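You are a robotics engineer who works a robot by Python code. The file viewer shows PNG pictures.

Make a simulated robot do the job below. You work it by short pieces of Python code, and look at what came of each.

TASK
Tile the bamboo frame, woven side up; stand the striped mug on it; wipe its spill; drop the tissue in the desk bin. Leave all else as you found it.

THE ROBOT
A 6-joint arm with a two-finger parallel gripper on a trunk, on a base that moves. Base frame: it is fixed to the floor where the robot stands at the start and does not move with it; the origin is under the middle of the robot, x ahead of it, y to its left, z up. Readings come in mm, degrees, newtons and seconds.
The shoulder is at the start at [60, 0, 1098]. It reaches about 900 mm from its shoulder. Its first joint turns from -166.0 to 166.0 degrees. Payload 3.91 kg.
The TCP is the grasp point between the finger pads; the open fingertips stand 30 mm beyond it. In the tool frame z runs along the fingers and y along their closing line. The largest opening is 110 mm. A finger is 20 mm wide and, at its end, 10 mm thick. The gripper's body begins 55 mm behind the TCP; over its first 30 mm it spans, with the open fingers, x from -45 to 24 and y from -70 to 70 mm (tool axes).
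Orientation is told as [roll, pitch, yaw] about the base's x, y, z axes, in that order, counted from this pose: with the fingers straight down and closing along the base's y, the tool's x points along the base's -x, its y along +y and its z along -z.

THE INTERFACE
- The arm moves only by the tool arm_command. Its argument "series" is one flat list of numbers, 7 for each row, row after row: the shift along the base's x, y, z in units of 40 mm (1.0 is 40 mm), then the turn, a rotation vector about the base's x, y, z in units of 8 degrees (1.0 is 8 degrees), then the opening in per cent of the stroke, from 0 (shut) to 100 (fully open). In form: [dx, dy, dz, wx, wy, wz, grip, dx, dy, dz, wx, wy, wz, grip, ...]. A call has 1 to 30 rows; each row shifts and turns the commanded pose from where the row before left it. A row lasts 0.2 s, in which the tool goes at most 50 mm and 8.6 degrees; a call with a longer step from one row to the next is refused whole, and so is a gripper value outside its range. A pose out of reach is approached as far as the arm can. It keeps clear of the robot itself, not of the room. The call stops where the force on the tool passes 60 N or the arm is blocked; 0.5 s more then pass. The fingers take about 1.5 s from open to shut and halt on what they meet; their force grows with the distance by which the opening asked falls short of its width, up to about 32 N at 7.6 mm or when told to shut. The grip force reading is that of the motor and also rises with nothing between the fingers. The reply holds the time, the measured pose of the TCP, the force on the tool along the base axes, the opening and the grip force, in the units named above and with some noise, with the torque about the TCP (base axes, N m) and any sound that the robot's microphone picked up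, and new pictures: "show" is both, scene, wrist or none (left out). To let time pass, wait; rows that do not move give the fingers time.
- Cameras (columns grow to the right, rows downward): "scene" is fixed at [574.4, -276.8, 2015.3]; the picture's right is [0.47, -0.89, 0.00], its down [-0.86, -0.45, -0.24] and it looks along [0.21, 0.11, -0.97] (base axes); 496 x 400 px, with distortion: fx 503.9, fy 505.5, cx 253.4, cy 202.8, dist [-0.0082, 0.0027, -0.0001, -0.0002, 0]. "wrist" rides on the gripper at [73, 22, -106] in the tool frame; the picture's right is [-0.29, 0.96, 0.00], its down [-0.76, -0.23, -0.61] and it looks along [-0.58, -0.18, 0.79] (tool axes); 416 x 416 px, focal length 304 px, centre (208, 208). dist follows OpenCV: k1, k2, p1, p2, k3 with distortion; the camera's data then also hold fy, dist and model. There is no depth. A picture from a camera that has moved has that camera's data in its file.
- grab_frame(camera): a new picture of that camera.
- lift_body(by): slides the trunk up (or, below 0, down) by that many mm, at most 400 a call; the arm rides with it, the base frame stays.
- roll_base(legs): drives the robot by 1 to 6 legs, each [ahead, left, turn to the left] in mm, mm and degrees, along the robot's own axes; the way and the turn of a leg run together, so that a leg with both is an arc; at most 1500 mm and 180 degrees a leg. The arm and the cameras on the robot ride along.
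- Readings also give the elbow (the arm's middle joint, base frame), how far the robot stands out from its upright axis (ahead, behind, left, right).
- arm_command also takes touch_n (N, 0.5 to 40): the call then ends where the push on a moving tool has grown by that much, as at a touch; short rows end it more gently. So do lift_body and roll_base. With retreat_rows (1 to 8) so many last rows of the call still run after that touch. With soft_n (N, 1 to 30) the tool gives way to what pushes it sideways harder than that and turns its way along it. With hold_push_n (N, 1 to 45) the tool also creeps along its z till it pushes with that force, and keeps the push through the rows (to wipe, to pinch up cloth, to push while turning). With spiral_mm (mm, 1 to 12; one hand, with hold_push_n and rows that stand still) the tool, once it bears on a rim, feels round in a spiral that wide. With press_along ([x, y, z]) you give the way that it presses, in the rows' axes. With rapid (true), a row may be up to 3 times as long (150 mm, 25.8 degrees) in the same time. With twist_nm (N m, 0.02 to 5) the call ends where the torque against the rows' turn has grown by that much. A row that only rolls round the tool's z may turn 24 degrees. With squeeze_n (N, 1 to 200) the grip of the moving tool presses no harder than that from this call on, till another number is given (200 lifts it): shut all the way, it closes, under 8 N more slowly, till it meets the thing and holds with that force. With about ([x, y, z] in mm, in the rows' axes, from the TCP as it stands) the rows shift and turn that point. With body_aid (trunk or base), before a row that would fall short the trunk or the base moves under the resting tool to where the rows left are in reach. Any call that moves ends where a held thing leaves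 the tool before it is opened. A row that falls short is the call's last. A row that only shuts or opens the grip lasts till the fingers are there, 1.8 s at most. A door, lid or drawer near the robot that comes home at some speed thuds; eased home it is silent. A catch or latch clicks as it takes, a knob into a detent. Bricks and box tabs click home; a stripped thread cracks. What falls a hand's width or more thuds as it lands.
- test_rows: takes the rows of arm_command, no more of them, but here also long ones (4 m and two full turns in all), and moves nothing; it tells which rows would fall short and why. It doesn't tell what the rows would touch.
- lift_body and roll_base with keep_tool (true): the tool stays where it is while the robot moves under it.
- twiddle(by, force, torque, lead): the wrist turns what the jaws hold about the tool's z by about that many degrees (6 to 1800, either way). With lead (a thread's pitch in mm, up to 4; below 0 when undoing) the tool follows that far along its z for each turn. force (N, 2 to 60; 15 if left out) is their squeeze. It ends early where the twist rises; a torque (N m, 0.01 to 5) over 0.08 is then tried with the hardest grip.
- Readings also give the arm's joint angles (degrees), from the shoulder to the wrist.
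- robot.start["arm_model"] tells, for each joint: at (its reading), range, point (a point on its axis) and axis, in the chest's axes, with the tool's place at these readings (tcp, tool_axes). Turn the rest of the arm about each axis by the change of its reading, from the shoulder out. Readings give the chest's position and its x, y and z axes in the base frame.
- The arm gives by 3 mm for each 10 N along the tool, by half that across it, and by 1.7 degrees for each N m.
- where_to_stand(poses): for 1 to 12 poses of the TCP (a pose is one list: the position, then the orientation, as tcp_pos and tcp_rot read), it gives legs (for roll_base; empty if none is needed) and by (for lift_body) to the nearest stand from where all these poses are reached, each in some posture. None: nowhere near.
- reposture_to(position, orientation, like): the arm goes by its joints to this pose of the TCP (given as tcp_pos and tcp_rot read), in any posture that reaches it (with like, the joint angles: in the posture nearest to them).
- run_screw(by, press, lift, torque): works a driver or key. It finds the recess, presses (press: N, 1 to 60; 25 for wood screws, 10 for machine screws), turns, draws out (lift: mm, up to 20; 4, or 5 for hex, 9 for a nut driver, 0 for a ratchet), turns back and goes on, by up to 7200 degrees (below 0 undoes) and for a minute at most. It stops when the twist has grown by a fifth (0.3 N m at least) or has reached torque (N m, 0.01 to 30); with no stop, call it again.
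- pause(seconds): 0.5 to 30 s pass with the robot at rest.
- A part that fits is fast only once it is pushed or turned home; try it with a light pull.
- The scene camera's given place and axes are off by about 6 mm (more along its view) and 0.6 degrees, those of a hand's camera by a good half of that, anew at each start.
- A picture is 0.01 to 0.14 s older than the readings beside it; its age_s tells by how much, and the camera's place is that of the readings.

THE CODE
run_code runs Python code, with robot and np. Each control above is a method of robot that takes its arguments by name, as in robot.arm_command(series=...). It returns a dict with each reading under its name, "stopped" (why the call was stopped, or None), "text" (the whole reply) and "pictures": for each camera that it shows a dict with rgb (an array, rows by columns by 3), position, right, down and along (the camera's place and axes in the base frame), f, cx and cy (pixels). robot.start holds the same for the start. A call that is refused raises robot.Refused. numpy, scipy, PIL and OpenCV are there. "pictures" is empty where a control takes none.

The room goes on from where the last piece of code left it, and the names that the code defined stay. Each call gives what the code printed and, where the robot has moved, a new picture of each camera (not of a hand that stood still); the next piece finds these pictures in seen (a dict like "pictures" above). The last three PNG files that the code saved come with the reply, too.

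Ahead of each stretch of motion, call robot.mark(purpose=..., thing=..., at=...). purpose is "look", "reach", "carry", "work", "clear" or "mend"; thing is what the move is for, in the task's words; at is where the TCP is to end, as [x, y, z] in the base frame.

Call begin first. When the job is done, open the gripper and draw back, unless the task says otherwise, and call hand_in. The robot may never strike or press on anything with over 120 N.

Request:
begin()

```text
The code runs in /workdir/runs/start0.
time_s: 0.0
tcp_pos: [285.3, -337.5, 1108.2]
tcp_rot: [0.0, 0.2, 0.0]
wrist_force: [0.1, -0.1, -0.6]
moment: [-0.02, 0.01, -0.02]
width: 109.9
finger_force: 0.1
joint angles: [56.2, 20.3, 0.0, 88.4, -0.2, 71.4, -56.2]
elbow: [115.4, -79.4, 1450.6]
trunk travel left (down, up): [-538.0, 52.0]
robot x, y, heading: [0.0, 0.4, -0.1]
stands out: [340.0, 296.0, 296.0, 409.0]
chest position: [0.4, -1.5, 1097.9]
chest axes: [[1.0, 0.0, -0.0002], [0.0, 1.0, 0.0002], [0.0002, -0.0002, 1.0]]
at 0 s; pictures: scene, wrist
```

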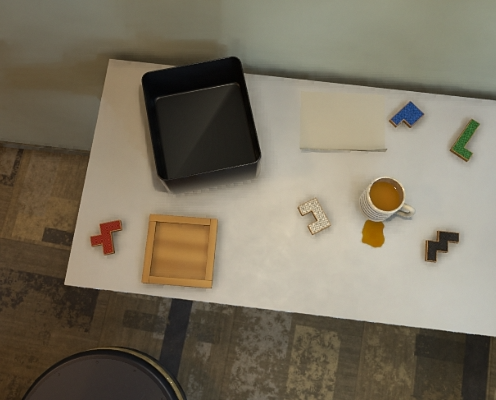

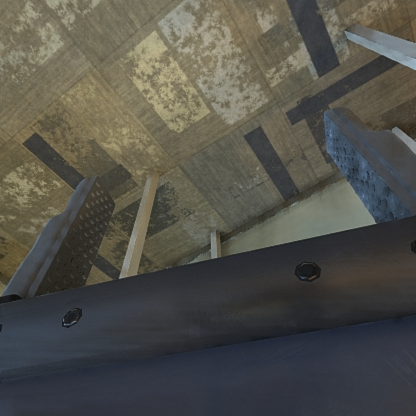

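```python
import cv2, json
from PIL import Image
print(robot.start.keys())
print({k:v for k,v in robot.start.items() if k not in('pictures','text')})
p=robot.start['pictures']['scene']
print({k:v for k,v in p.items() if k!='rgb'})
p2=robot.start['pictures']['wrist']
print({k:v for k,v in p2.items() if k!='rgb'})
fr=[robot.grab_frame(camera='scene') for i in range(12)]
print(fr[0].keys(), fr[-1]['text'])
S=np.mean([f['pictures']['scene']['rgb'].astype(float) for f in fr],axis=0)
S0=S.copy()
Image.fromarray(S.astype(np.uint8)).resize((1488,1200),Image.LANCZOS).save('s.png')
```

```text
dict_keys(['stopped', 'text', 'time_s', 'tcp_pos', 'tcp_rot', 'wrist_force', 'moment', 'width', 'finger_force', 'joint angles', 'elbow', 'trunk travel left (down, up)', 'robot x, y, heading', 'stands out', 'chest position', 'chest axes', 'pictures', 'arm_model'])
{'stopped': None, 'time_s': 0.0, 'tcp_pos': [285.3, -337.5, 1108.2], 'tcp_rot': [0.0, 0.2, 0.0], 'wrist_force': [0.1, -0.1, -0.6], 'moment': [-0.02, 0.01, -0.02], 'width': 109.9, 'finger_force': 0.1, 'joint angles': [56.2, 20.3, 0.0, 88.4, -0.2, 71.4, -56.2], 'elbow': [115.4, -79.4, 1450.6], 'trunk travel left (down, up)': [-538.0, 52.0], 'robot x, y, heading': [0.0, 0.4, -0.1], 'stands out': [340.0, 296.0, 296.0, 409.0], 'chest position': [0.4, -1.5, 1097.9], 'chest axes': [[1.0, 0.0, -0.0002], [0.0, 1.0, 0.0002], [0.0002, -0.0002, 1.0]], 'arm_model': {'at': [56.23, 20.28, 0.0, 88.36, -0.19, 71.38, -56.19], 'range': [[-164.0, 164.0], [-84.0, 118.0], [0.0, 0.0], [2.0, 152.0], [-164.0, 164.0], [-115.0, 115.0], [-172.0, 172.0]], 'point': [[59.8, 0.2, -165.5], [59.8, 0.3, 0.2], [80.8, -31.2, 102.6], [114.2, -81.1, 352.0], [165.5, -157.8, 289.3], [285.9, -337.8, 216.4], [285.7, -338.0, 146.4]], 'axis': [[0.0002, -0.0002, -1.0], [0.8313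, 0.5558, 0.0], [0.0, 0.0, 0.0], [0.8313, 0.5558, 0.0], [0.5268, -0.7878, -0.3192], [0.8307, 0.5567, -0.0032], [-0.0027, -0.0018, -1.0]], 'slides': [False, False, False, False, False, False, False], 'tcp': [285.3, -338.2, 11.4], 'tool_axes': [[-1.0, -0.0003, 0.0027], [-0.0003, 1.0, -0.0018], [-0.0027, -0.0018, -1.0]]}}
{'position': array([ 574.4, -276.8, 2015.3]), 'right': array([ 0.4653, -0.8852,  0.    ]), 'down': array([-0.8602, -0.4522, -0.2359]), 'along': array([ 0.2088,  0.1098, -0.9718]), 'f': 503.9, 'cx': 253.4, 'cy': 202.8, 'fy': 505.5, 'dist': array([-0.0082,  0.0027, -0.0001, -0.0002,  0.    ]), 'model': 'radial', 'age_s': 0.089}
{'position': array([ 214.3, -317. , 1215.5]), 'right': array([ 0.2901,  0.9569, -0.003 ]), 'down': array([ 0.7607, -0.2287,  0.6076]), 'along': array([ 0.5808, -0.1786, -0.7943]), 'f': 304.3, 'cx': 208.0, 'cy': 208.0, 'age_s': 0.113}
dict_keys(['stopped', 'text', 'taken', 'pictures']) taken
at 0 s; pictures: s.png
```

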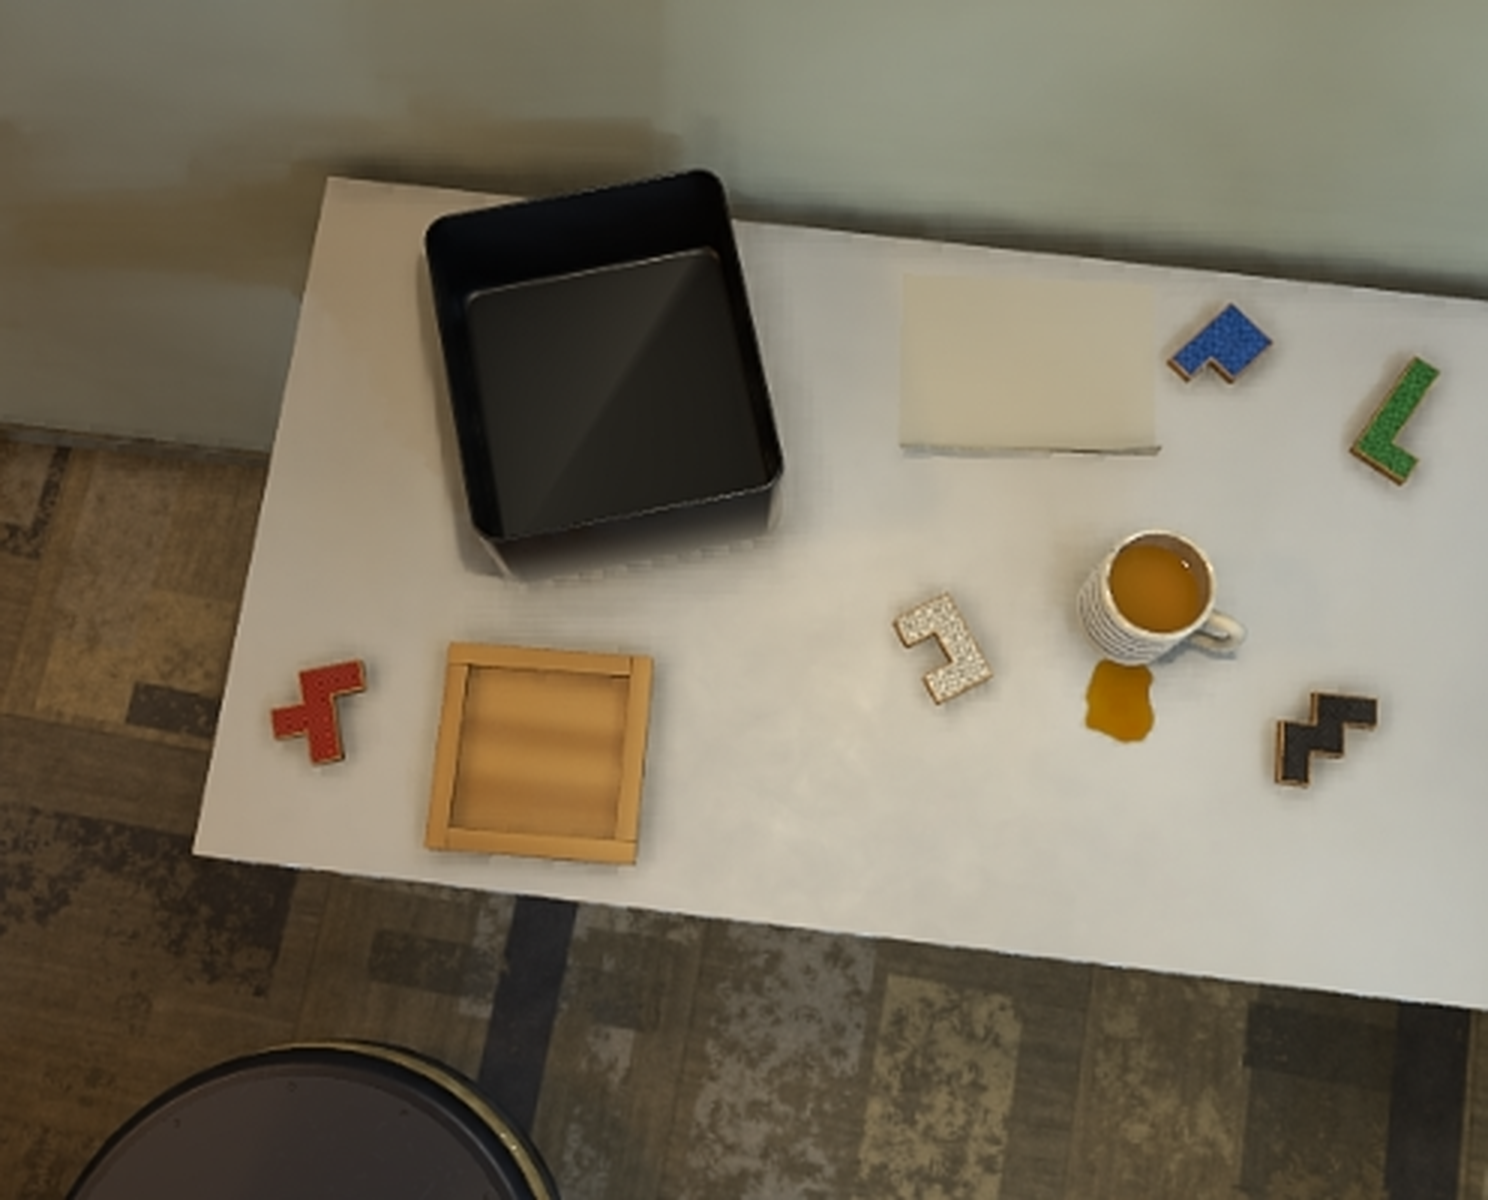

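```python
from scipy.spatial.transform import Rotation as Rot
SC={k:v for k,v in p.items() if k!='rgb'}
def ray(cam,u,v):
    fx=cam['f'];fy=cam.get('fy',fx)
    x=(u-cam['cx'])/fx;y=(v-cam['cy'])/fy
    if cam.get('dist') is not None:
        K=np.array([[fx,0,cam['cx']],[0,fy,cam['cy']],[0,0,1]])
        x,y=cv2.undistortPoints(np.array([[[u,v]]],float),K,np.array(cam['dist']))[0,0]
    return np.array(cam['along'])+x*np.array(cam['right'])+y*np.array(cam['down'])
def bp(cam,u,v,z):
    d=ray(cam,u,v);o=np.array(cam['position']);return o+d*(z-o[2])/d[2]
def proj(cam,P):
    P=np.asarray(P,float);d=P-np.array(cam['position'])
    x=d@np.array(cam['right']);y=d@np.array(cam['down']);z=d@np.array(cam['along'])
    x=x/z;y=y/z
    if cam.get('dist') is not None:
        k1,k2,p1,p2,k3=cam['dist'];r2=x*x+y*y;s=1+k1*r2+k2*r2**2+k3*r2**3
        x,y=x*s+2*p1*x*y+p2*(r2+2*x*x),y*s+p1*(r2+2*y*y)+2*p2*x*y
    return np.stack([cam['f']*x+cam['cx'],cam.get('fy',cam['f'])*y+cam['cy']],-1)
def crop(img,u,v,r,k):
    im=Image.fromarray(np.clip(img,0,255).astype(np.uint8)).crop((u-r,v-r,u+r,v+r)).resize((2*r*k,2*r*k),Image.BICUBIC)
    return np.array(im)
cs=[(106,237),(314,216),(441,246),(406,115),(465,140),(385,212)]
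t=[crop(S,u,v,25,10) for u,v in cs[:5]]+[cv2.resize(crop(S,385,212,42,6),(500,500))]
Image.fromarray(np.vstack([np.hstack(t[:3]),np.hstack(t[3:])])).save('a.png')
Image.fromarray(crop(S,180,251,50,10)).save('b.png')
for z in (700,750,800,900):
    print(z,[bp(SC,u,v,z)[:2].round().tolist() for u,v in cs+[(180,251),(64.5,284),(109.5,59),(495,335),(343,122),(200,140)]])
W=np.mean([robot.grab_frame(camera='wrist')['pictures']['wrist']['rgb'].astype(float) for i in range(4)],axis=0)
Image.fromarray(W.astype(np.uint8)).resize((1040,1040),Image.LANCZOS).save('w.png')
```

```text
700 [[594.0, 174.0], [900.0, -288.0], [984.0, -620.0], [1280.0, -390.0], [1288.0, -565.0], [999.0, -452.0], [652.0, -18.0], [439.0, 204.0], [1041.0, 438.0], [838.0, -829.0], [1179.0, -242.0], [946.0, 86.0]]
750 [[593.0, 157.0], [888.0, -288.0], [968.0, -607.0], [1253.0, -385.0], [1261.0, -554.0], [982.0, -445.0], [649.0, -28.0], [444.0, 186.0], [1023.0, 411.0], [828.0, -808.0], [1156.0, -243.0], [932.0, 72.0]]
800 [[592.0, 139.0], [876.0, -287.0], [953.0, -594.0], [1226.0, -381.0], [1234.0, -543.0], [966.0, -438.0], [646.0, -38.0], [449.0, 168.0], [1005.0, 384.0], [818.0, -787.0], [1133.0, -245.0], [918.0, 58.0]]
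900 [[591.0, 105.0], [851.0, -286.0], [921.0, -568.0], [1173.0, -373.0], [1180.0, -521.0], [934.0, -425.0], [641.0, -57.0], [459.0, 131.0], [970.0, 329.0], [798.0, -745.0], [1087.0, -247.0], [890.0, 31.0]]
at 0 s; pictures: a.png, b.png, w.png
```

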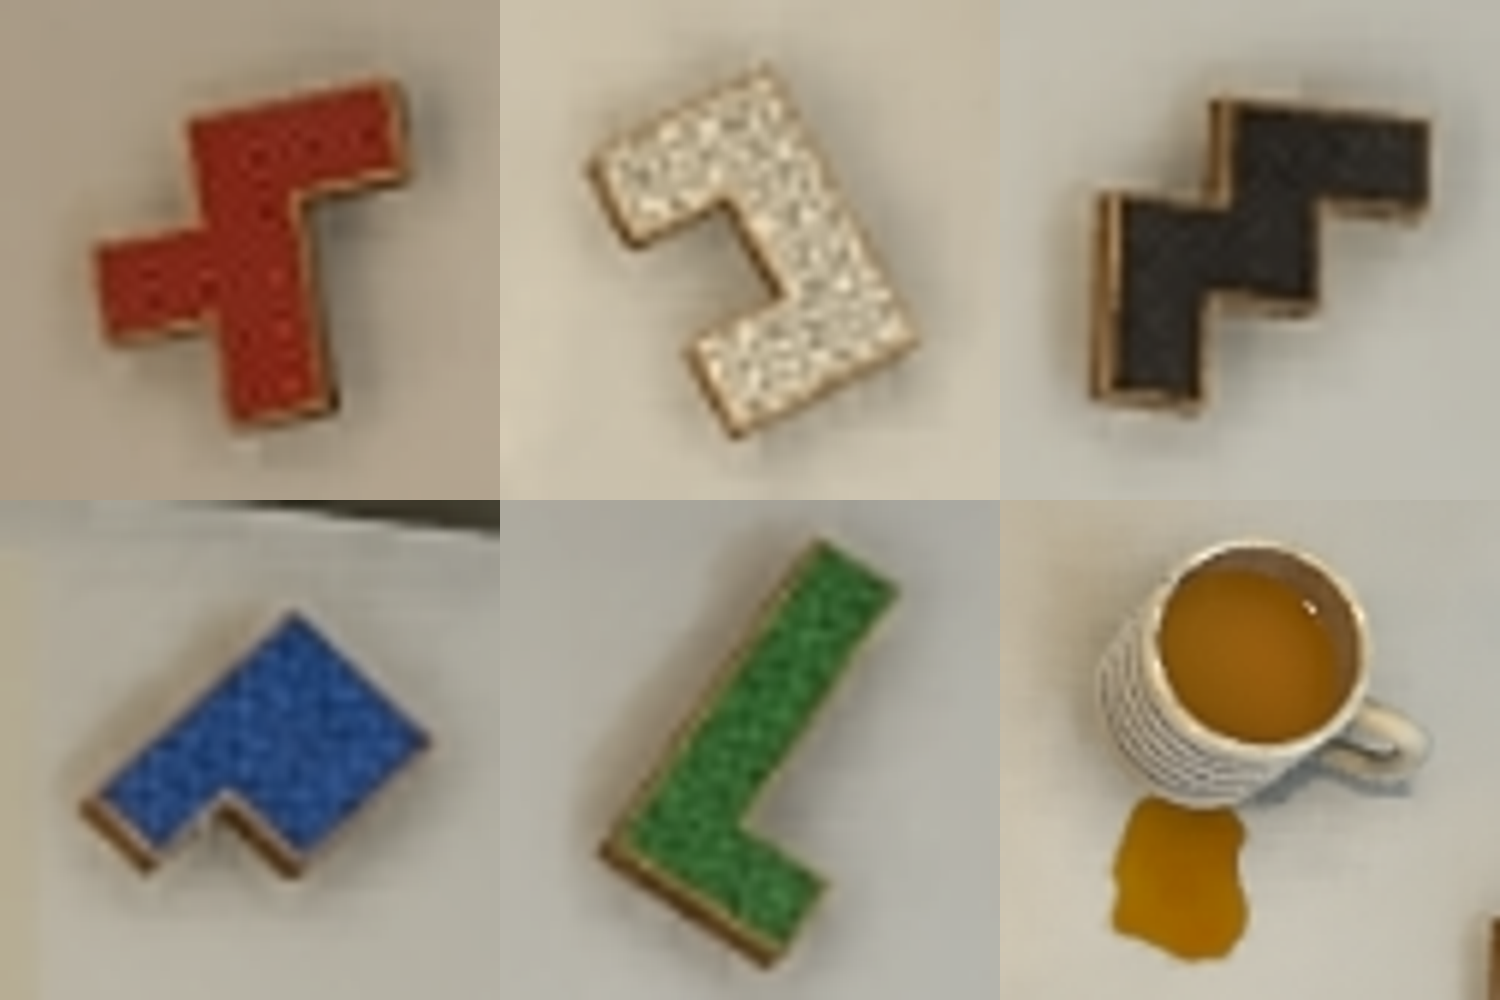

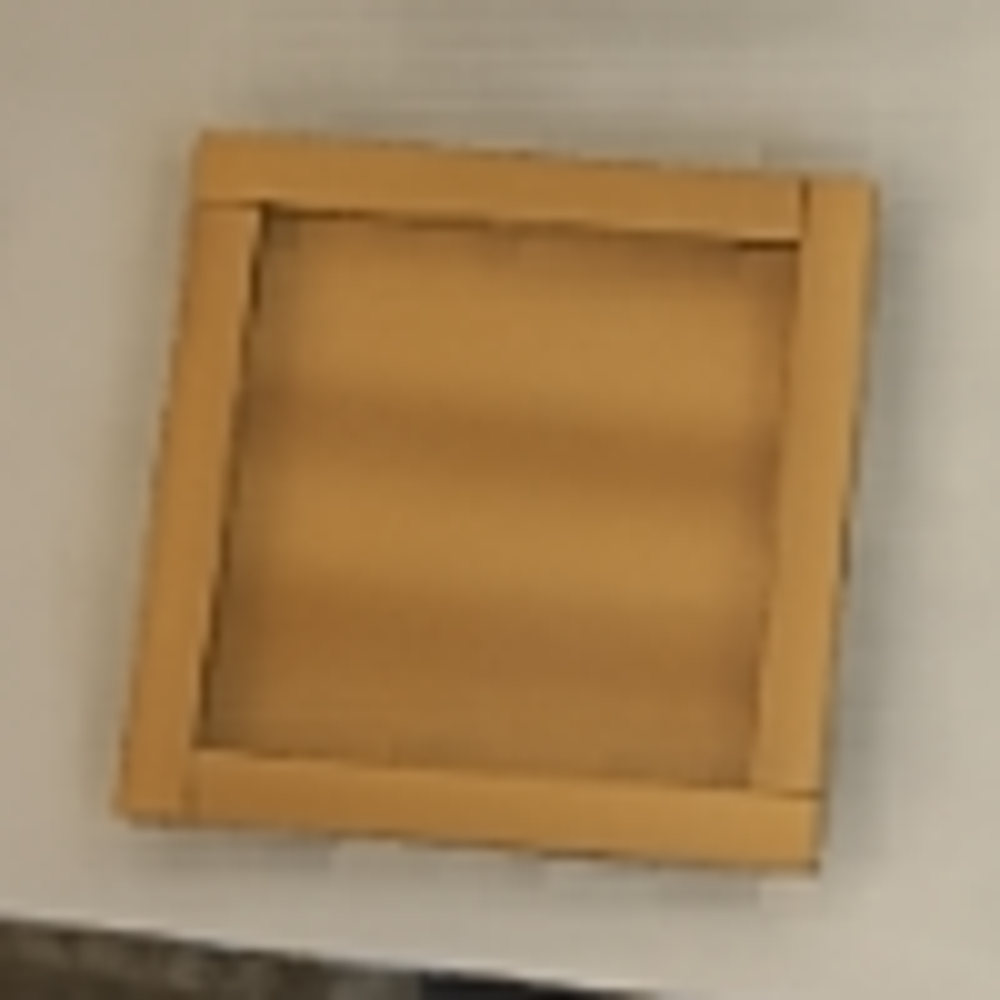

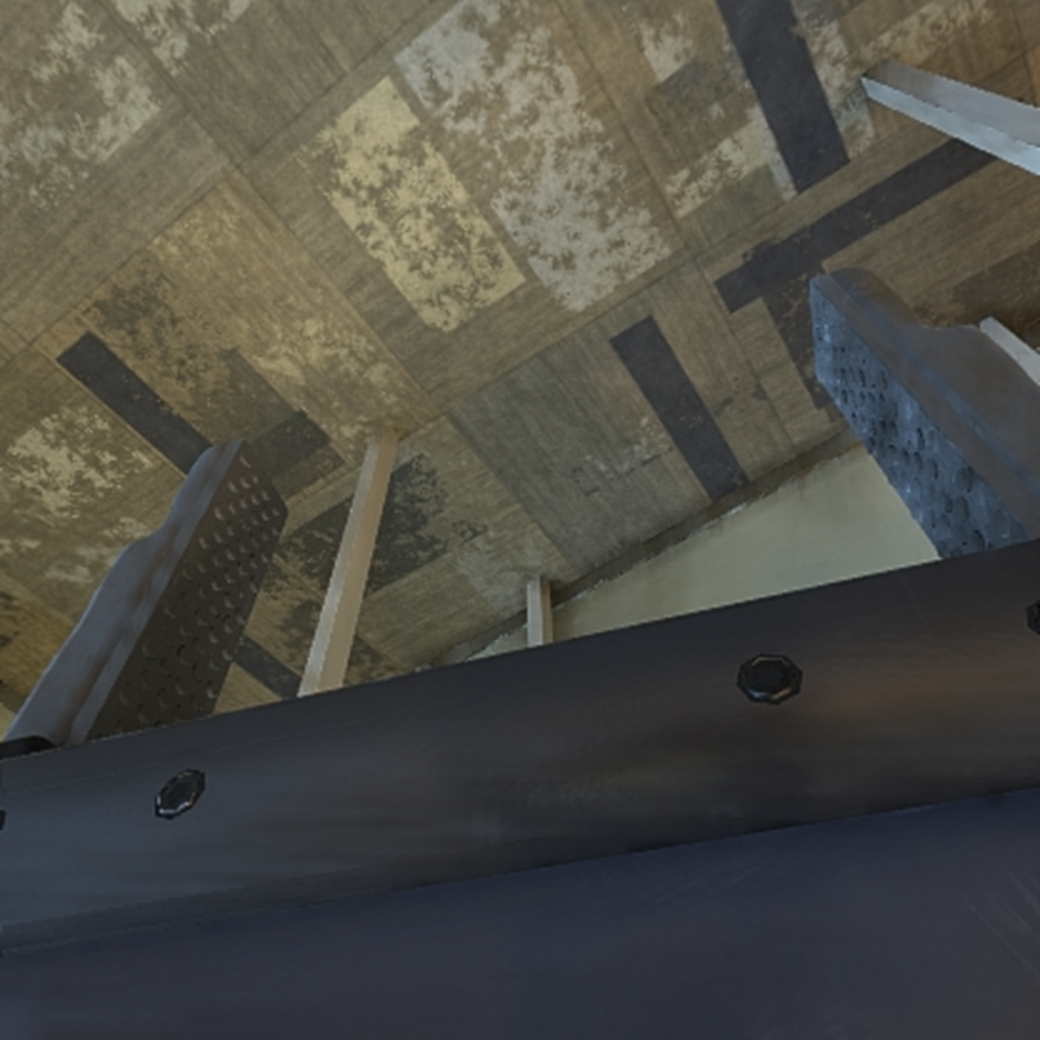

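```python
# cells as (col,row) in picture: col right, row down -> use (a=col, b=-row) (right-handed seen from above)
shapes={'F':[(1,0),(2,0),(0,1),(1,1),(1,2)],
'U':[(0,0),(1,0),(1,1),(1,2),(0,2)],
'W':[(1,0),(2,0),(0,1),(1,1),(0,2)],
'P':[(0,0),(1,0),(0,1),(1,1),(0,2)],
'L':[(0,0),(0,1),(0,2),(0,3),(1,3)]}
shapes={k:[(a,-b) for a,b in v] for k,v in shapes.items()}
def rotc(c,k):
    for i in range(k): c=[(-b,a) for a,b in c]
    return c
sols=[]
def solve(free,left,acc):
    if not left: sols.append(dict(acc));return
    t=min(free)
    for n in left:
        for k in range(4):
            c=rotc(shapes[n],k);m=min(c);o=(t[0]-m[0],t[1]-m[1])
            cc={(a+o[0],b+o[1]) for a,b in c}
            if cc<=free: solve(free-cc,[l for l in left if l!=n],acc+[(n,(k,o,cc))])
solve({(a,b) for a in range(5) for b in range(5)},list(shapes),[])
for s in sols:
    g=[['.']*5 for i in range(5)]
    for n,(k,o,cc) in s.items():
        for a,b in cc: g[4-b][a]=n
    print('\n'.join(''.join(r) for r in g),{n:v[:2] for n,v in s.items()},'\n')
WC={k:v for k,v in p2.items() if k!='rgb'}
for u,v in [(388,430),(540,580),(875,80)]: print(bp(WC,u/2.5,v/2.5,0))
for z in (200,300,400,500): print(z,[bp(SC,u/3,v/3,z)[:2].round() for u,v in [(70,1195),(320,1040),(555,1195)]])
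print(robot.where_to_stand(poses=[[593,157,785,0,0,20],[649,-28,790,0,0,20],[1253,-385,785,0,0,0],[1261,-554,785,0,0,0],[968,-607,785,0,0,0]])['text'])
print(robot.where_to_stand(poses=[[649,-28,790,0,0,20],[1253,-385,785,0,0,0],[1261,-554,785,0,0,0],[968,-607,785,0,0,0]])['text'])
```

```text
LLLLW
LFFWW
FFWWP
UFUPP
UUUPP {'U': (3, (2, 1)), 'F': (0, (0, 3)), 'L': (3, (3, 4)), 'W': (2, (4, 2)), 'P': (2, (4, 0))} 

PPUUU
PPUFU
PWWFF
WWFFL
WLLLL {'W': (0, (0, 2)), 'P': (0, (0, 4)), 'L': (1, (1, 0)), 'F': (2, (4, 1)), 'U': (1, (2, 3))} 

UUFLL
UFFFL
UUWFL
PPWWL
PPPWW {'P': (1, (0, 0)), 'U': (2, (1, 2)), 'F': (3, (3, 4)), 'W': (1, (2, 0)), 'L': (2, (4, 1))} 

WWPPP
LWWPP
LFWUU
LFFFU
LLFUU {'L': (0, (0, 3)), 'W': (3, (2, 4)), 'F': (1, (1, 0)), 'P': (3, (4, 4)), 'U': (0, (3, 2))} 

[ 832.77645255 -762.92103244    0.        ]
[1270.16398276 -596.23188666    0.        ]
[506.96664321 107.06292923   0.        ]
200 [array([ -2., 303.]), array([274., 141.]), array([ 254., -183.])]
300 [array([ 30., 271.]), array([290., 118.]), array([ 272., -188.])]
400 [array([ 61., 239.]), array([307.,  95.]), array([ 289., -193.])]
500 [array([ 93., 207.]), array([324.,  72.]), array([ 307., -199.])]
legs: [[675.0, -375.0, 0.0], [0.0, 0.0, 30.0]]
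by: -100.0
legs: [[675.0, -450.0, 0.0], [0.0, 0.0, 30.0]]
by: -100.0
at 0 s; pictures: scene, wrist
```

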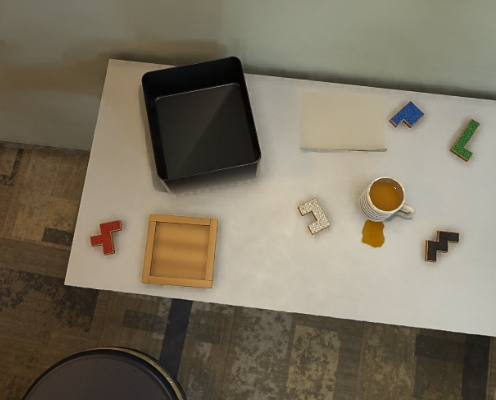

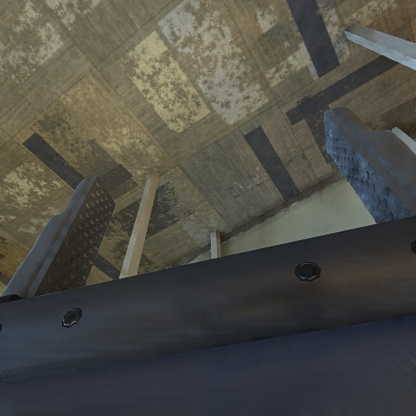

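```python
def ortho(cam,img,c,z,half,res,ang=0):
    # top view: up = direction ang (deg from +x), right = ang-90
    n=int(2*half/res);a=np.radians(ang);up=np.array([np.cos(a),np.sin(a)]);rt=np.array([np.sin(a),-np.cos(a)])
    s=(np.arange(n)-n/2)*res
    U,V=np.meshgrid(s,-s)
    P=np.dstack([c[0]+U*rt[0]+V*up[0],c[1]+U*rt[1]+V*up[1],np.full_like(U,z)])
    uv=proj(cam,P).astype(np.float32)
    return np.clip(cv2.remap(img.astype(np.float32),uv[...,0],uv[...,1],cv2.INTER_CUBIC),0,255).astype(np.uint8)
Z=885
a=bp(SC,64.2,284,Z);b=bp(SC,495,335.5,Z);c=bp(SC,109.2,58.6,Z)
print(a,b,c,np.degrees(np.arctan2(*(b-a)[1::-1]))+90,np.degrees(np.arctan2(*(c-a)[1::-1])))
o=ortho(SC,S,(850,-220),Z,560,0.8,21)
Image.fromarray(o[200:1200]).save('a.png')
t=[ortho(SC,S,bp(SC,u,v,Z+10),Z+10,62.5,0.25,21) for u,v in cs[:5]]+[ortho(SC,S,bp(SC,180,251,Z+10),Z+10,100,0.4,21)]
Image.fromarray(np.vstack([np.hstack(t[:3]),np.hstack(t[3:])])).save('b.png')
Image.fromarray(crop((S-130)*3+60,343,122,55,10)).save('c.png')
```

```text
[457.47821535 137.14981982 885.        ] [ 799.69226392 -752.0752876   885.        ] [975.75401309 338.68494838 885.        ] 21.048982680291545 21.24891425222687
at 0 s; pictures: a.png, b.png, c.png
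```

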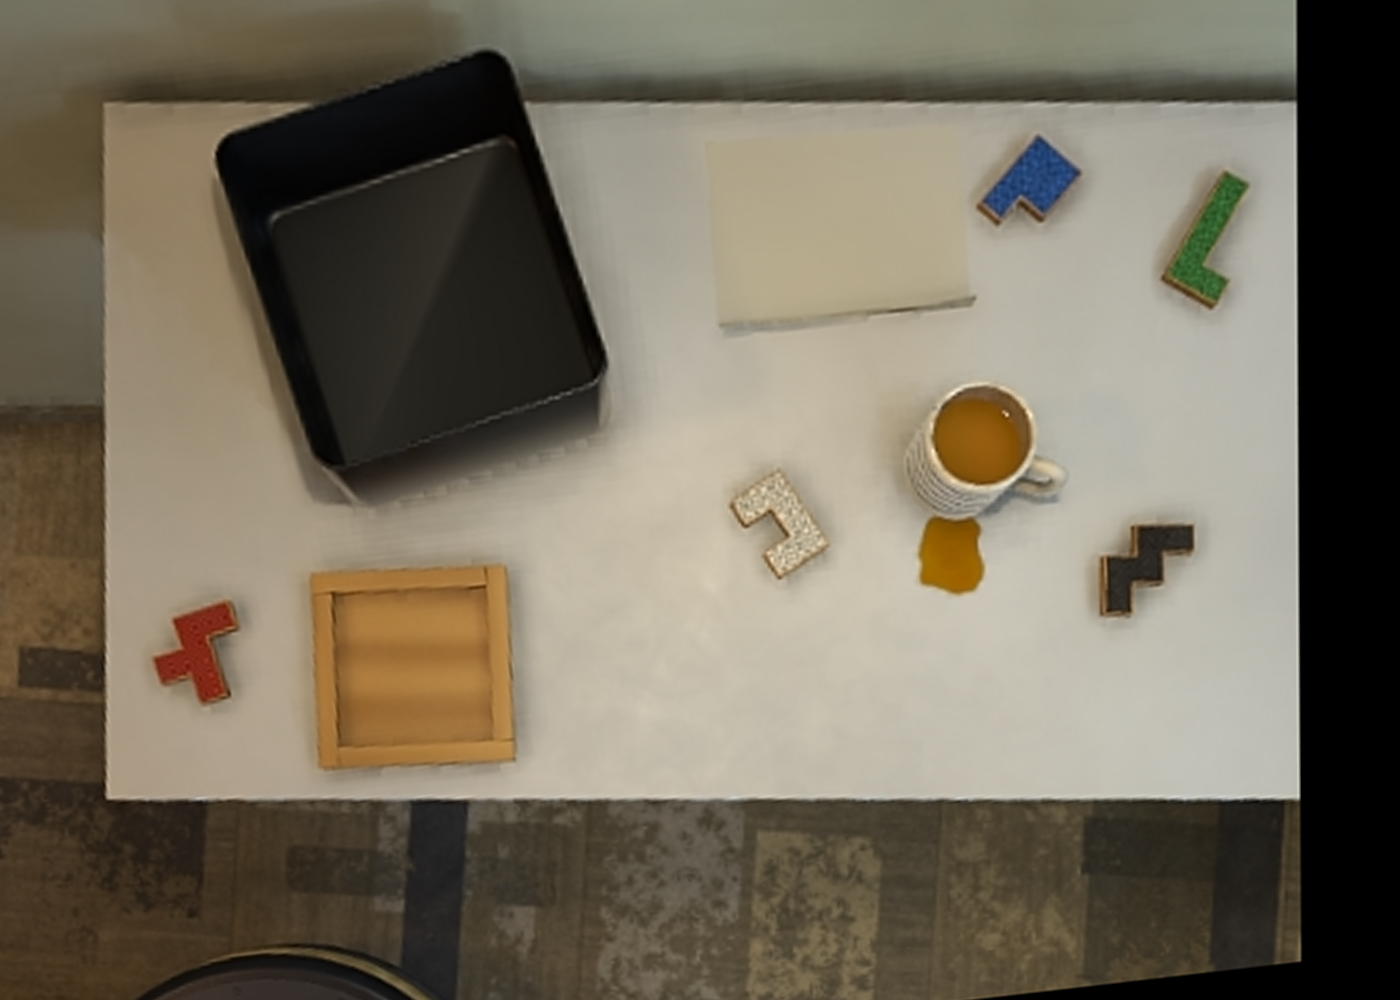

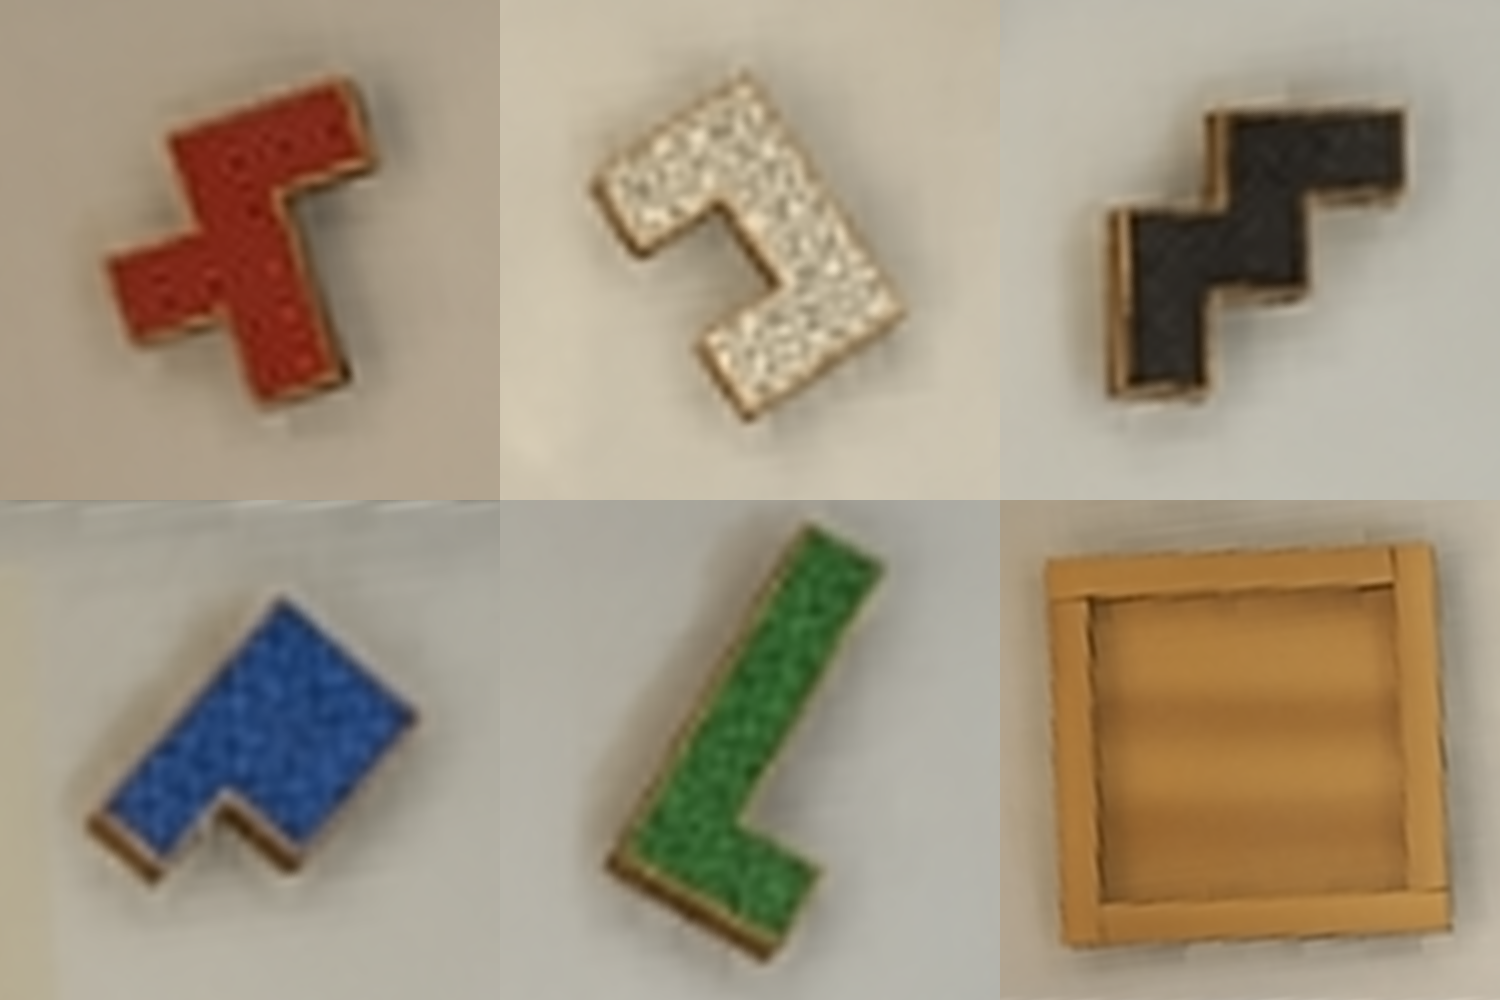

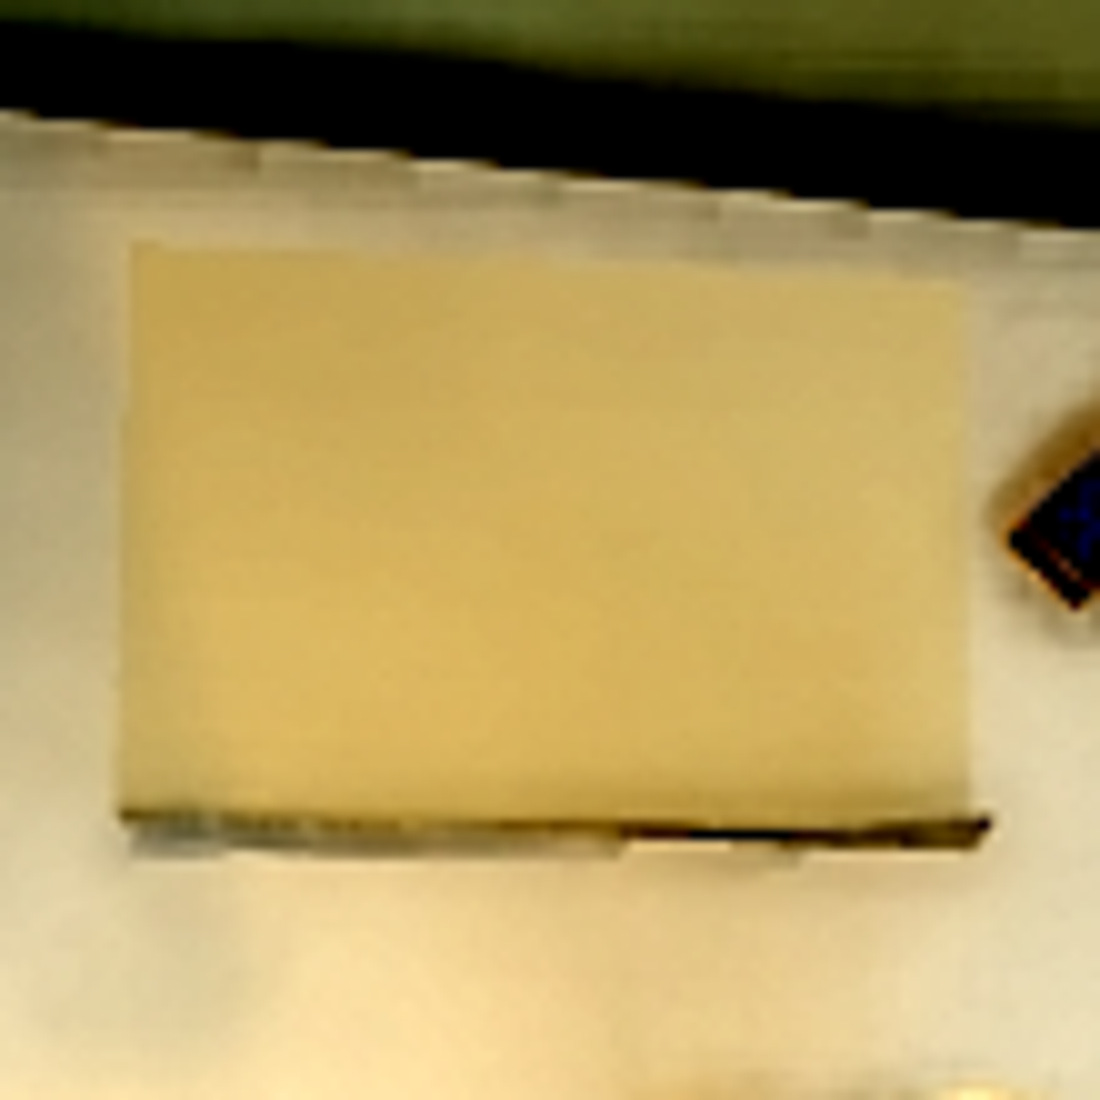

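```python
C0=np.array([457.5,137.1]);an=np.radians(21.1);N=np.array([np.cos(an),np.sin(an)]);T=np.array([np.sin(an),-np.cos(an)])
def tn(P): d=np.asarray(P)[:2]-C0;return np.array([d@T,d@N]).round(1)
g=C0+570*T-308*N;print(g)
robot.mark(purpose='reach',thing='tiles on the desk',at=[285+g[0],-338+g[1],1108])
r=robot.roll_base(legs=[[float(g[0]),float(g[1]),0]])
print(r['text'])
```

```text
[ 375.3484919  -505.56253175]
time_s: 3.6
tcp_pos: [667.6, -841.7, 1110.0]
tcp_rot: [0.0, 0.2, -0.1]
wrist_force: [0.2, -0.8, -0.7]
moment: [-0.03, 0.0, -0.05]
width: 109.9
finger_force: 0.0
joint angles: [56.2, 20.3, 0.0, 88.3, -0.2, 71.4, -56.2]
elbow: [496.3, -583.3, 1449.8]
trunk travel left (down, up): [-538.0, 52.0]
robot x, y, heading: [382.0, -498.0, 0.0]
stands out: [340.0, 296.0, 296.0, 409.0]
chest position: [381.5, -501.9, 1097.6]
chest axes: [[1.0, -0.0016, 0.0], [0.0016, 1.0, 0.0], [0.0, 0.0, 1.0]]
at 4 s; pictures: scene, wrist
```

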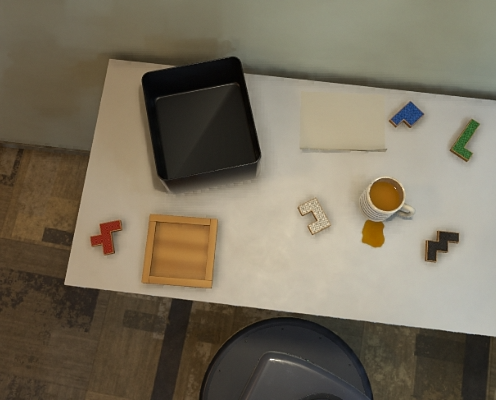

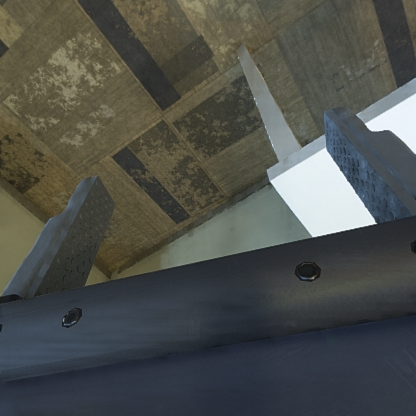

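```python
def snap(cam,n=6):
    fr=[robot.grab_frame(camera=cam)['pictures'][cam] for i in range(n)]
    c={k:v for k,v in fr[0].items() if k!='rgb'}
    for k in('position','right','down','along'): c[k]=np.mean([f[k] for f in fr],axis=0)
    c['sd']=np.std([f['position'] for f in fr],axis=0)
    c['img']=np.mean([f['rgb'].astype(np.float32) for f in fr],axis=0)
    return c
def save(img,name,k=1):
    im=Image.fromarray(np.clip(img,0,255).astype(np.uint8))
    im.resize((int(im.width*k),int(im.height*k)),Image.BICUBIC).save(name)
w1=snap('wrist');s1=snap('scene');print(w1['sd'],w1['position'])
save(w1['img'],'w.png',3)
save(s1['img'][290:400,180:400]*2.2,'a.png',6)
for z in (800,850,885,920): print(z,[tn(bp(w1,u,v,z)) for u,v in[(270,181),(320,151),(414,95)]],tn(bp(SC,490,335,z)))
for z in (300,500,700,800,900): print(z,[(bp(SC,u,v,z)[:2]-[382,-500]).round() for u,v in[(268,352),(335,380),(247,396)]])
```

```text
[0. 0. 0.] [ 594.9 -819.  1214.8]
800 [array([1024.4,   50.4]), array([937.9,  50.9]), array([802.9,  52.2])] [980.5   1.9]
850 [array([1014.4,   18.3]), array([938.3,  18.7]), array([819.6,  19.9])] [9.578e+02 2.000e-01]
885 [array([1007.4,   -4.2]), array([938.6,  -3.8]), array([831.3,  -2.8])] [941.9  -1. ]
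920 [array([1000.4,  -26.7]), array([938.9, -26.3]), array([843. , -25.4])] [926.   -2.2]
300 [array([140., 142.]), array([164., -90.]), array([-12., 139.])]
500 [array([146., 151.]), array([167., -53.]), array([ 12., 149.])]
700 [array([152., 161.]), array([170., -17.]), array([ 36., 159.])]
800 [array([155., 165.]), array([172.,   1.]), array([ 48., 164.])]
900 [array([158., 170.]), array([174.,  20.]), array([ 60., 169.])]
at 4 s; pictures: w.png, a.png
```

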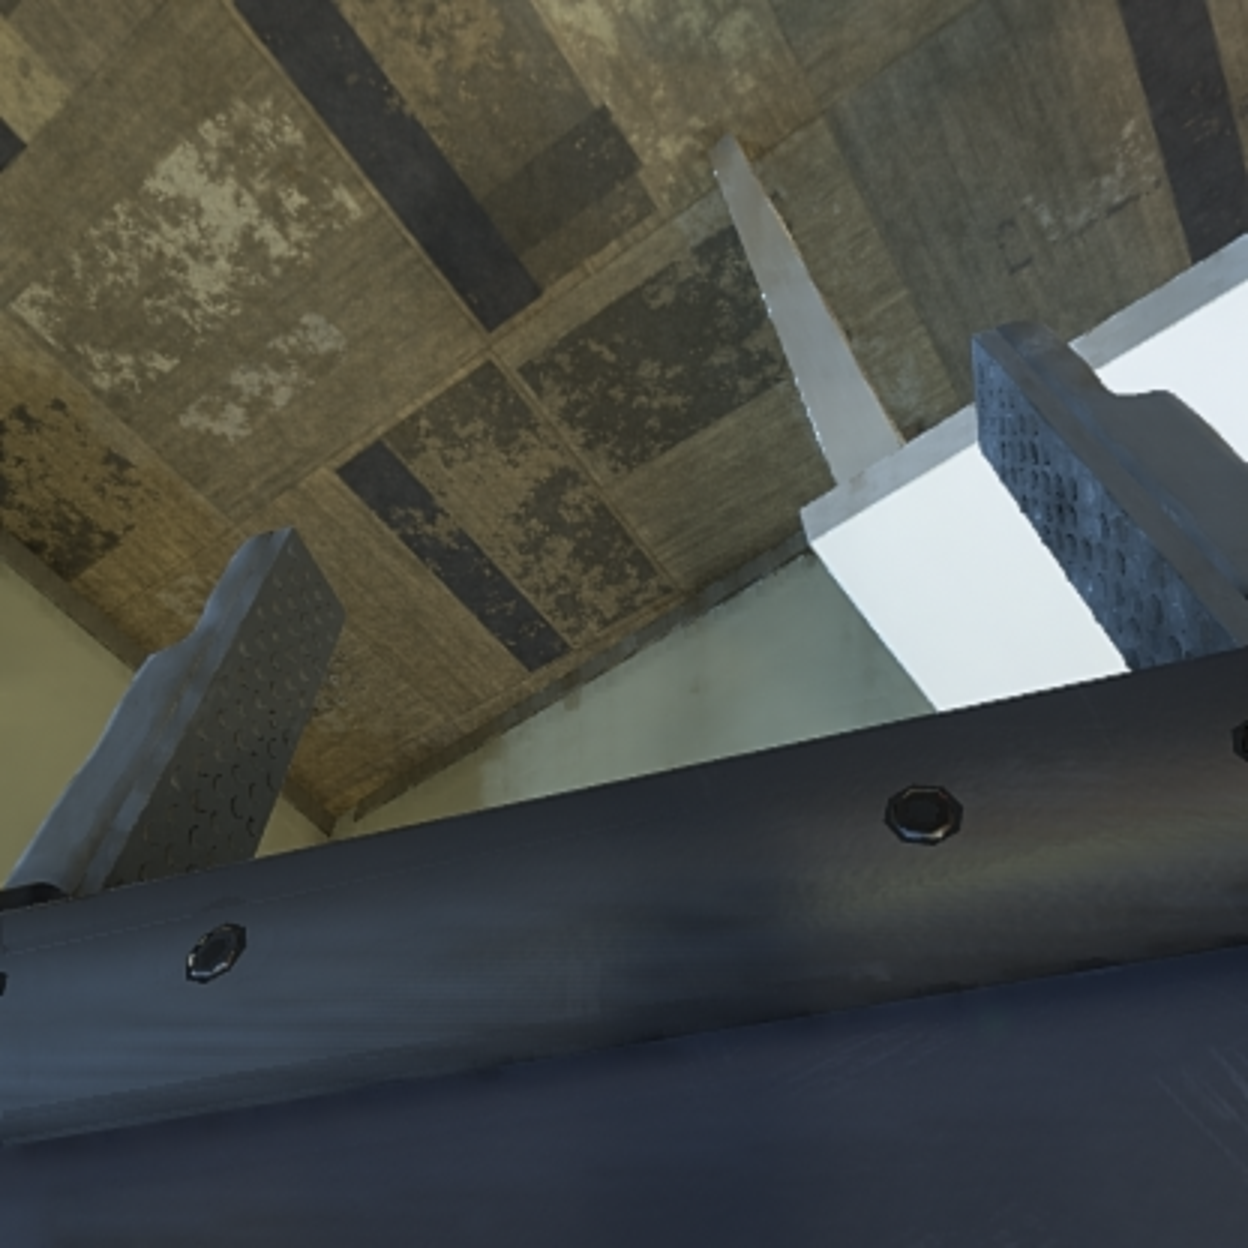

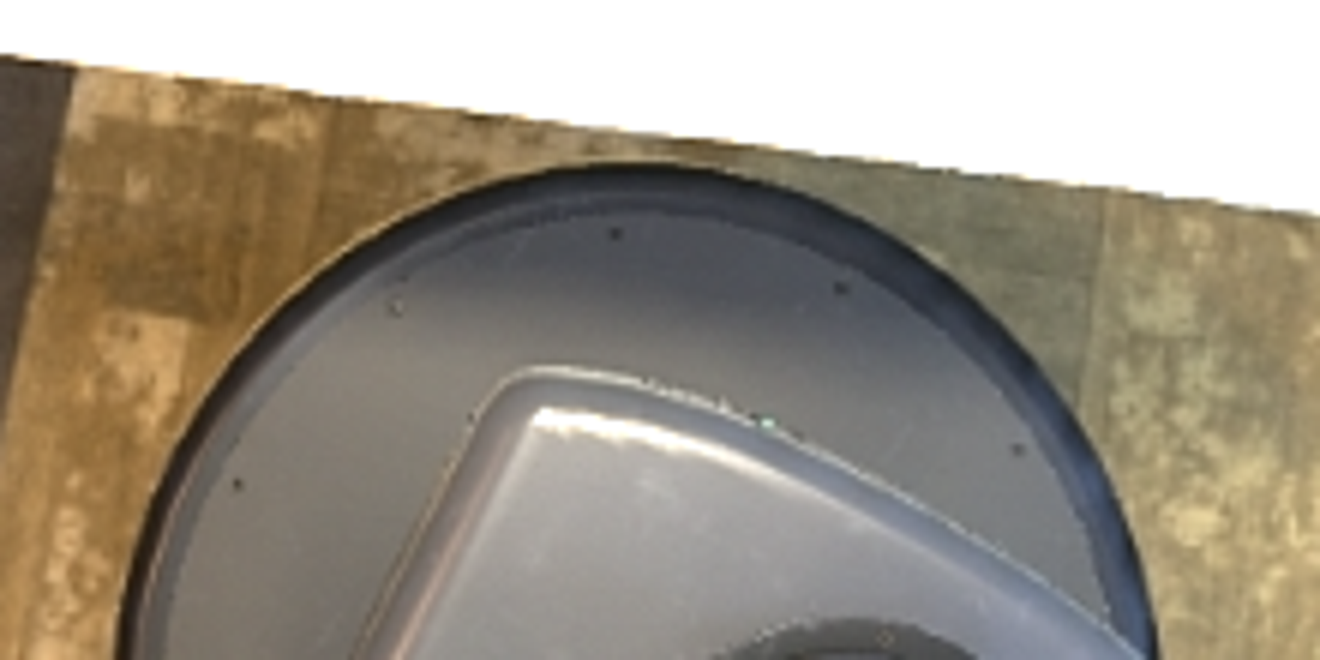

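```python
g=C0+600*T-212*N;d=g-np.array([382,-500]);th=np.radians(21.1)
def R2(a): return np.array([[np.cos(a),-np.sin(a)],[np.sin(a),np.cos(a)]])
leg=R2(-th/2)@d/(np.sin(th/2)/(th/2));print(g,leg)
e=g+R2(th)@[285,-338]
robot.mark(purpose='reach',thing='tiles on the desk',at=[e[0],e[1],1108])
r=robot.roll_base(legs=[[float(leg[0]),float(leg[1]),21.1]])
print(r['text'],tn(r['robot x, y, heading']))
w2=snap('wrist');s2=snap('scene');w2['r']=r
save(w2['img'],'w.png',3)
```

```text
[ 475.71193549 -498.99144422] [ 92.83615042 -16.25825655]
time_s: 5.2
tcp_pos: [862.5, -718.6, 1108.2]
tcp_rot: [-0.1, 0.2, 20.6]
wrist_force: [-0.1, 1.1, 0.0]
moment: [-0.01, -0.01, -0.01]
width: 109.9
finger_force: 0.1
joint angles: [56.2, 20.3, 0.0, 88.3, -0.2, 71.4, -56.2]
elbow: [614.4, -538.2, 1449.9]
trunk travel left (down, up): [-538.0, 52.0]
robot x, y, heading: [479.2, -497.2, 20.3]
stands out: [340.0, 296.0, 296.0, 409.0]
chest position: [475.8, -503.3, 1097.7]
chest axes: [[0.9359, 0.3522, 0.0], [-0.3522, 0.9359, 0.0003], [0.0001, -0.0003, 1.0]] [ 599.6 -208.1]
at 5 s; pictures: scene, wrist, w.png
```

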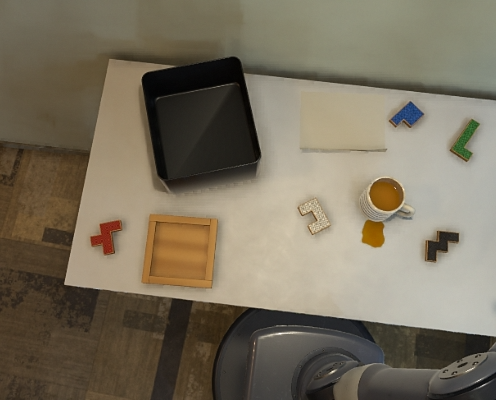

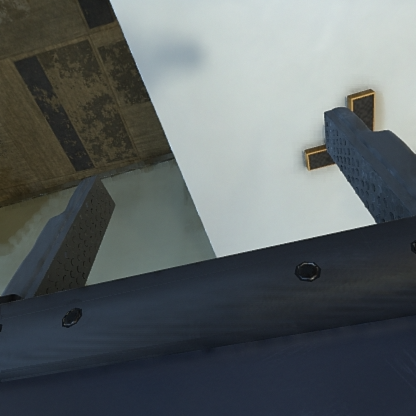

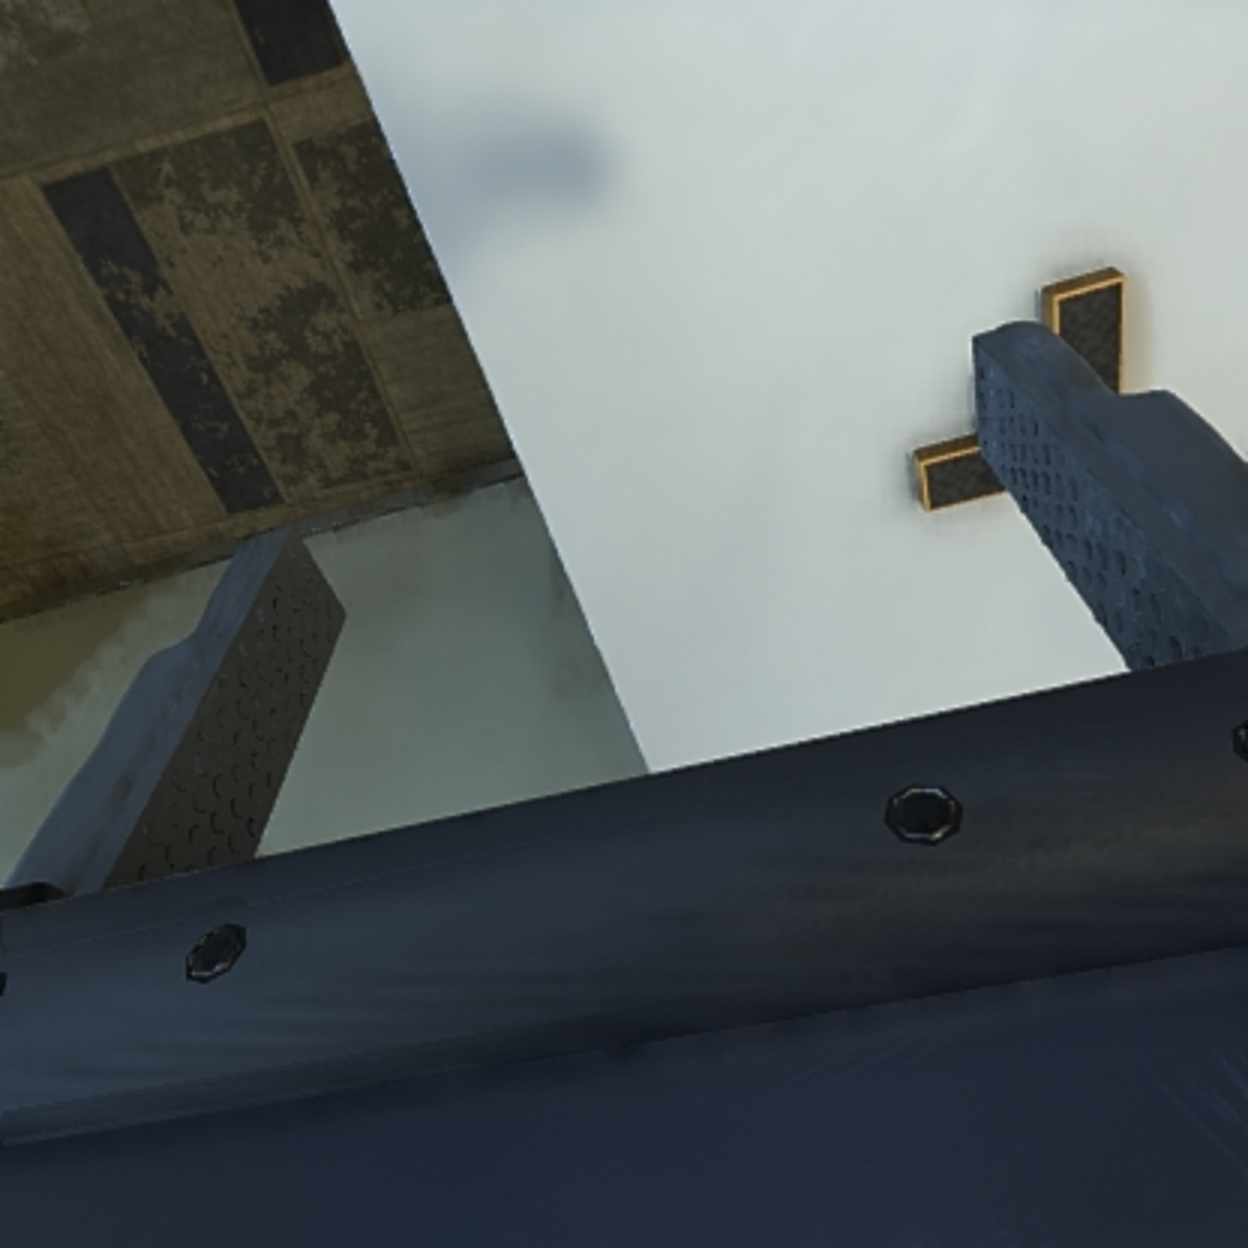

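```python
print(w2['position'],w2['along'],w2['right'],w2['sd'])
print(seen['wrist']['position'],seen['wrist']['along'],seen['wrist']['right'])
import time
time.sleep(0.5)
w=snap('wrist',2);print(w['position'],w['along'],w['right'])
R0=np.diag([-1.,1,-1])
def Rtool(rot): return Rot.from_euler('xyz',rot,degrees=True).as_matrix()@R0
for c,rr in((WC,robot.start),(w2,r)):
    Rt=Rtool(rr['tcp_rot']);print(Rt.T@(c['position']-np.array(rr['tcp_pos'])),(Rt.T@np.array([c['right'],c['down'],c['along']]).T).T.round(4))
print(robot.test_rows(series=[0,0,0,0,0,0,100]))
```

```text
[ 787.6 -723.5 1215.1] [ 0.6044  0.039  -0.7957] [-0.0664  0.9978 -0.0016] [0.00000000e+00 0.00000000e+00 2.27373675e-13]
[ 787.6 -723.5 1215.1] [ 0.6044  0.039  -0.7957] [-0.0664  0.9978 -0.0016]
[ 787.6 -723.5 1215.1] [ 0.6044  0.039  -0.7957] [-0.0664  0.9978 -0.0016]
[  71.37411434   20.5        -107.05151004] [[-0.2901  0.9569  0.002 ]
 [-0.7586 -0.2287 -0.6103]
 [-0.5836 -0.1786  0.7923]]
[  72.2075963    21.58007776 -106.68642501] [[-0.2889  0.9574 -0.0011]
 [-0.7599 -0.23   -0.608 ]
 [-0.5823 -0.1748  0.794 ]]
{'stopped': None, 'text': 'every row is in reach', 'every row is in reach': '', 'pictures': {}}
at 5 s; pictures: scene, wrist
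```

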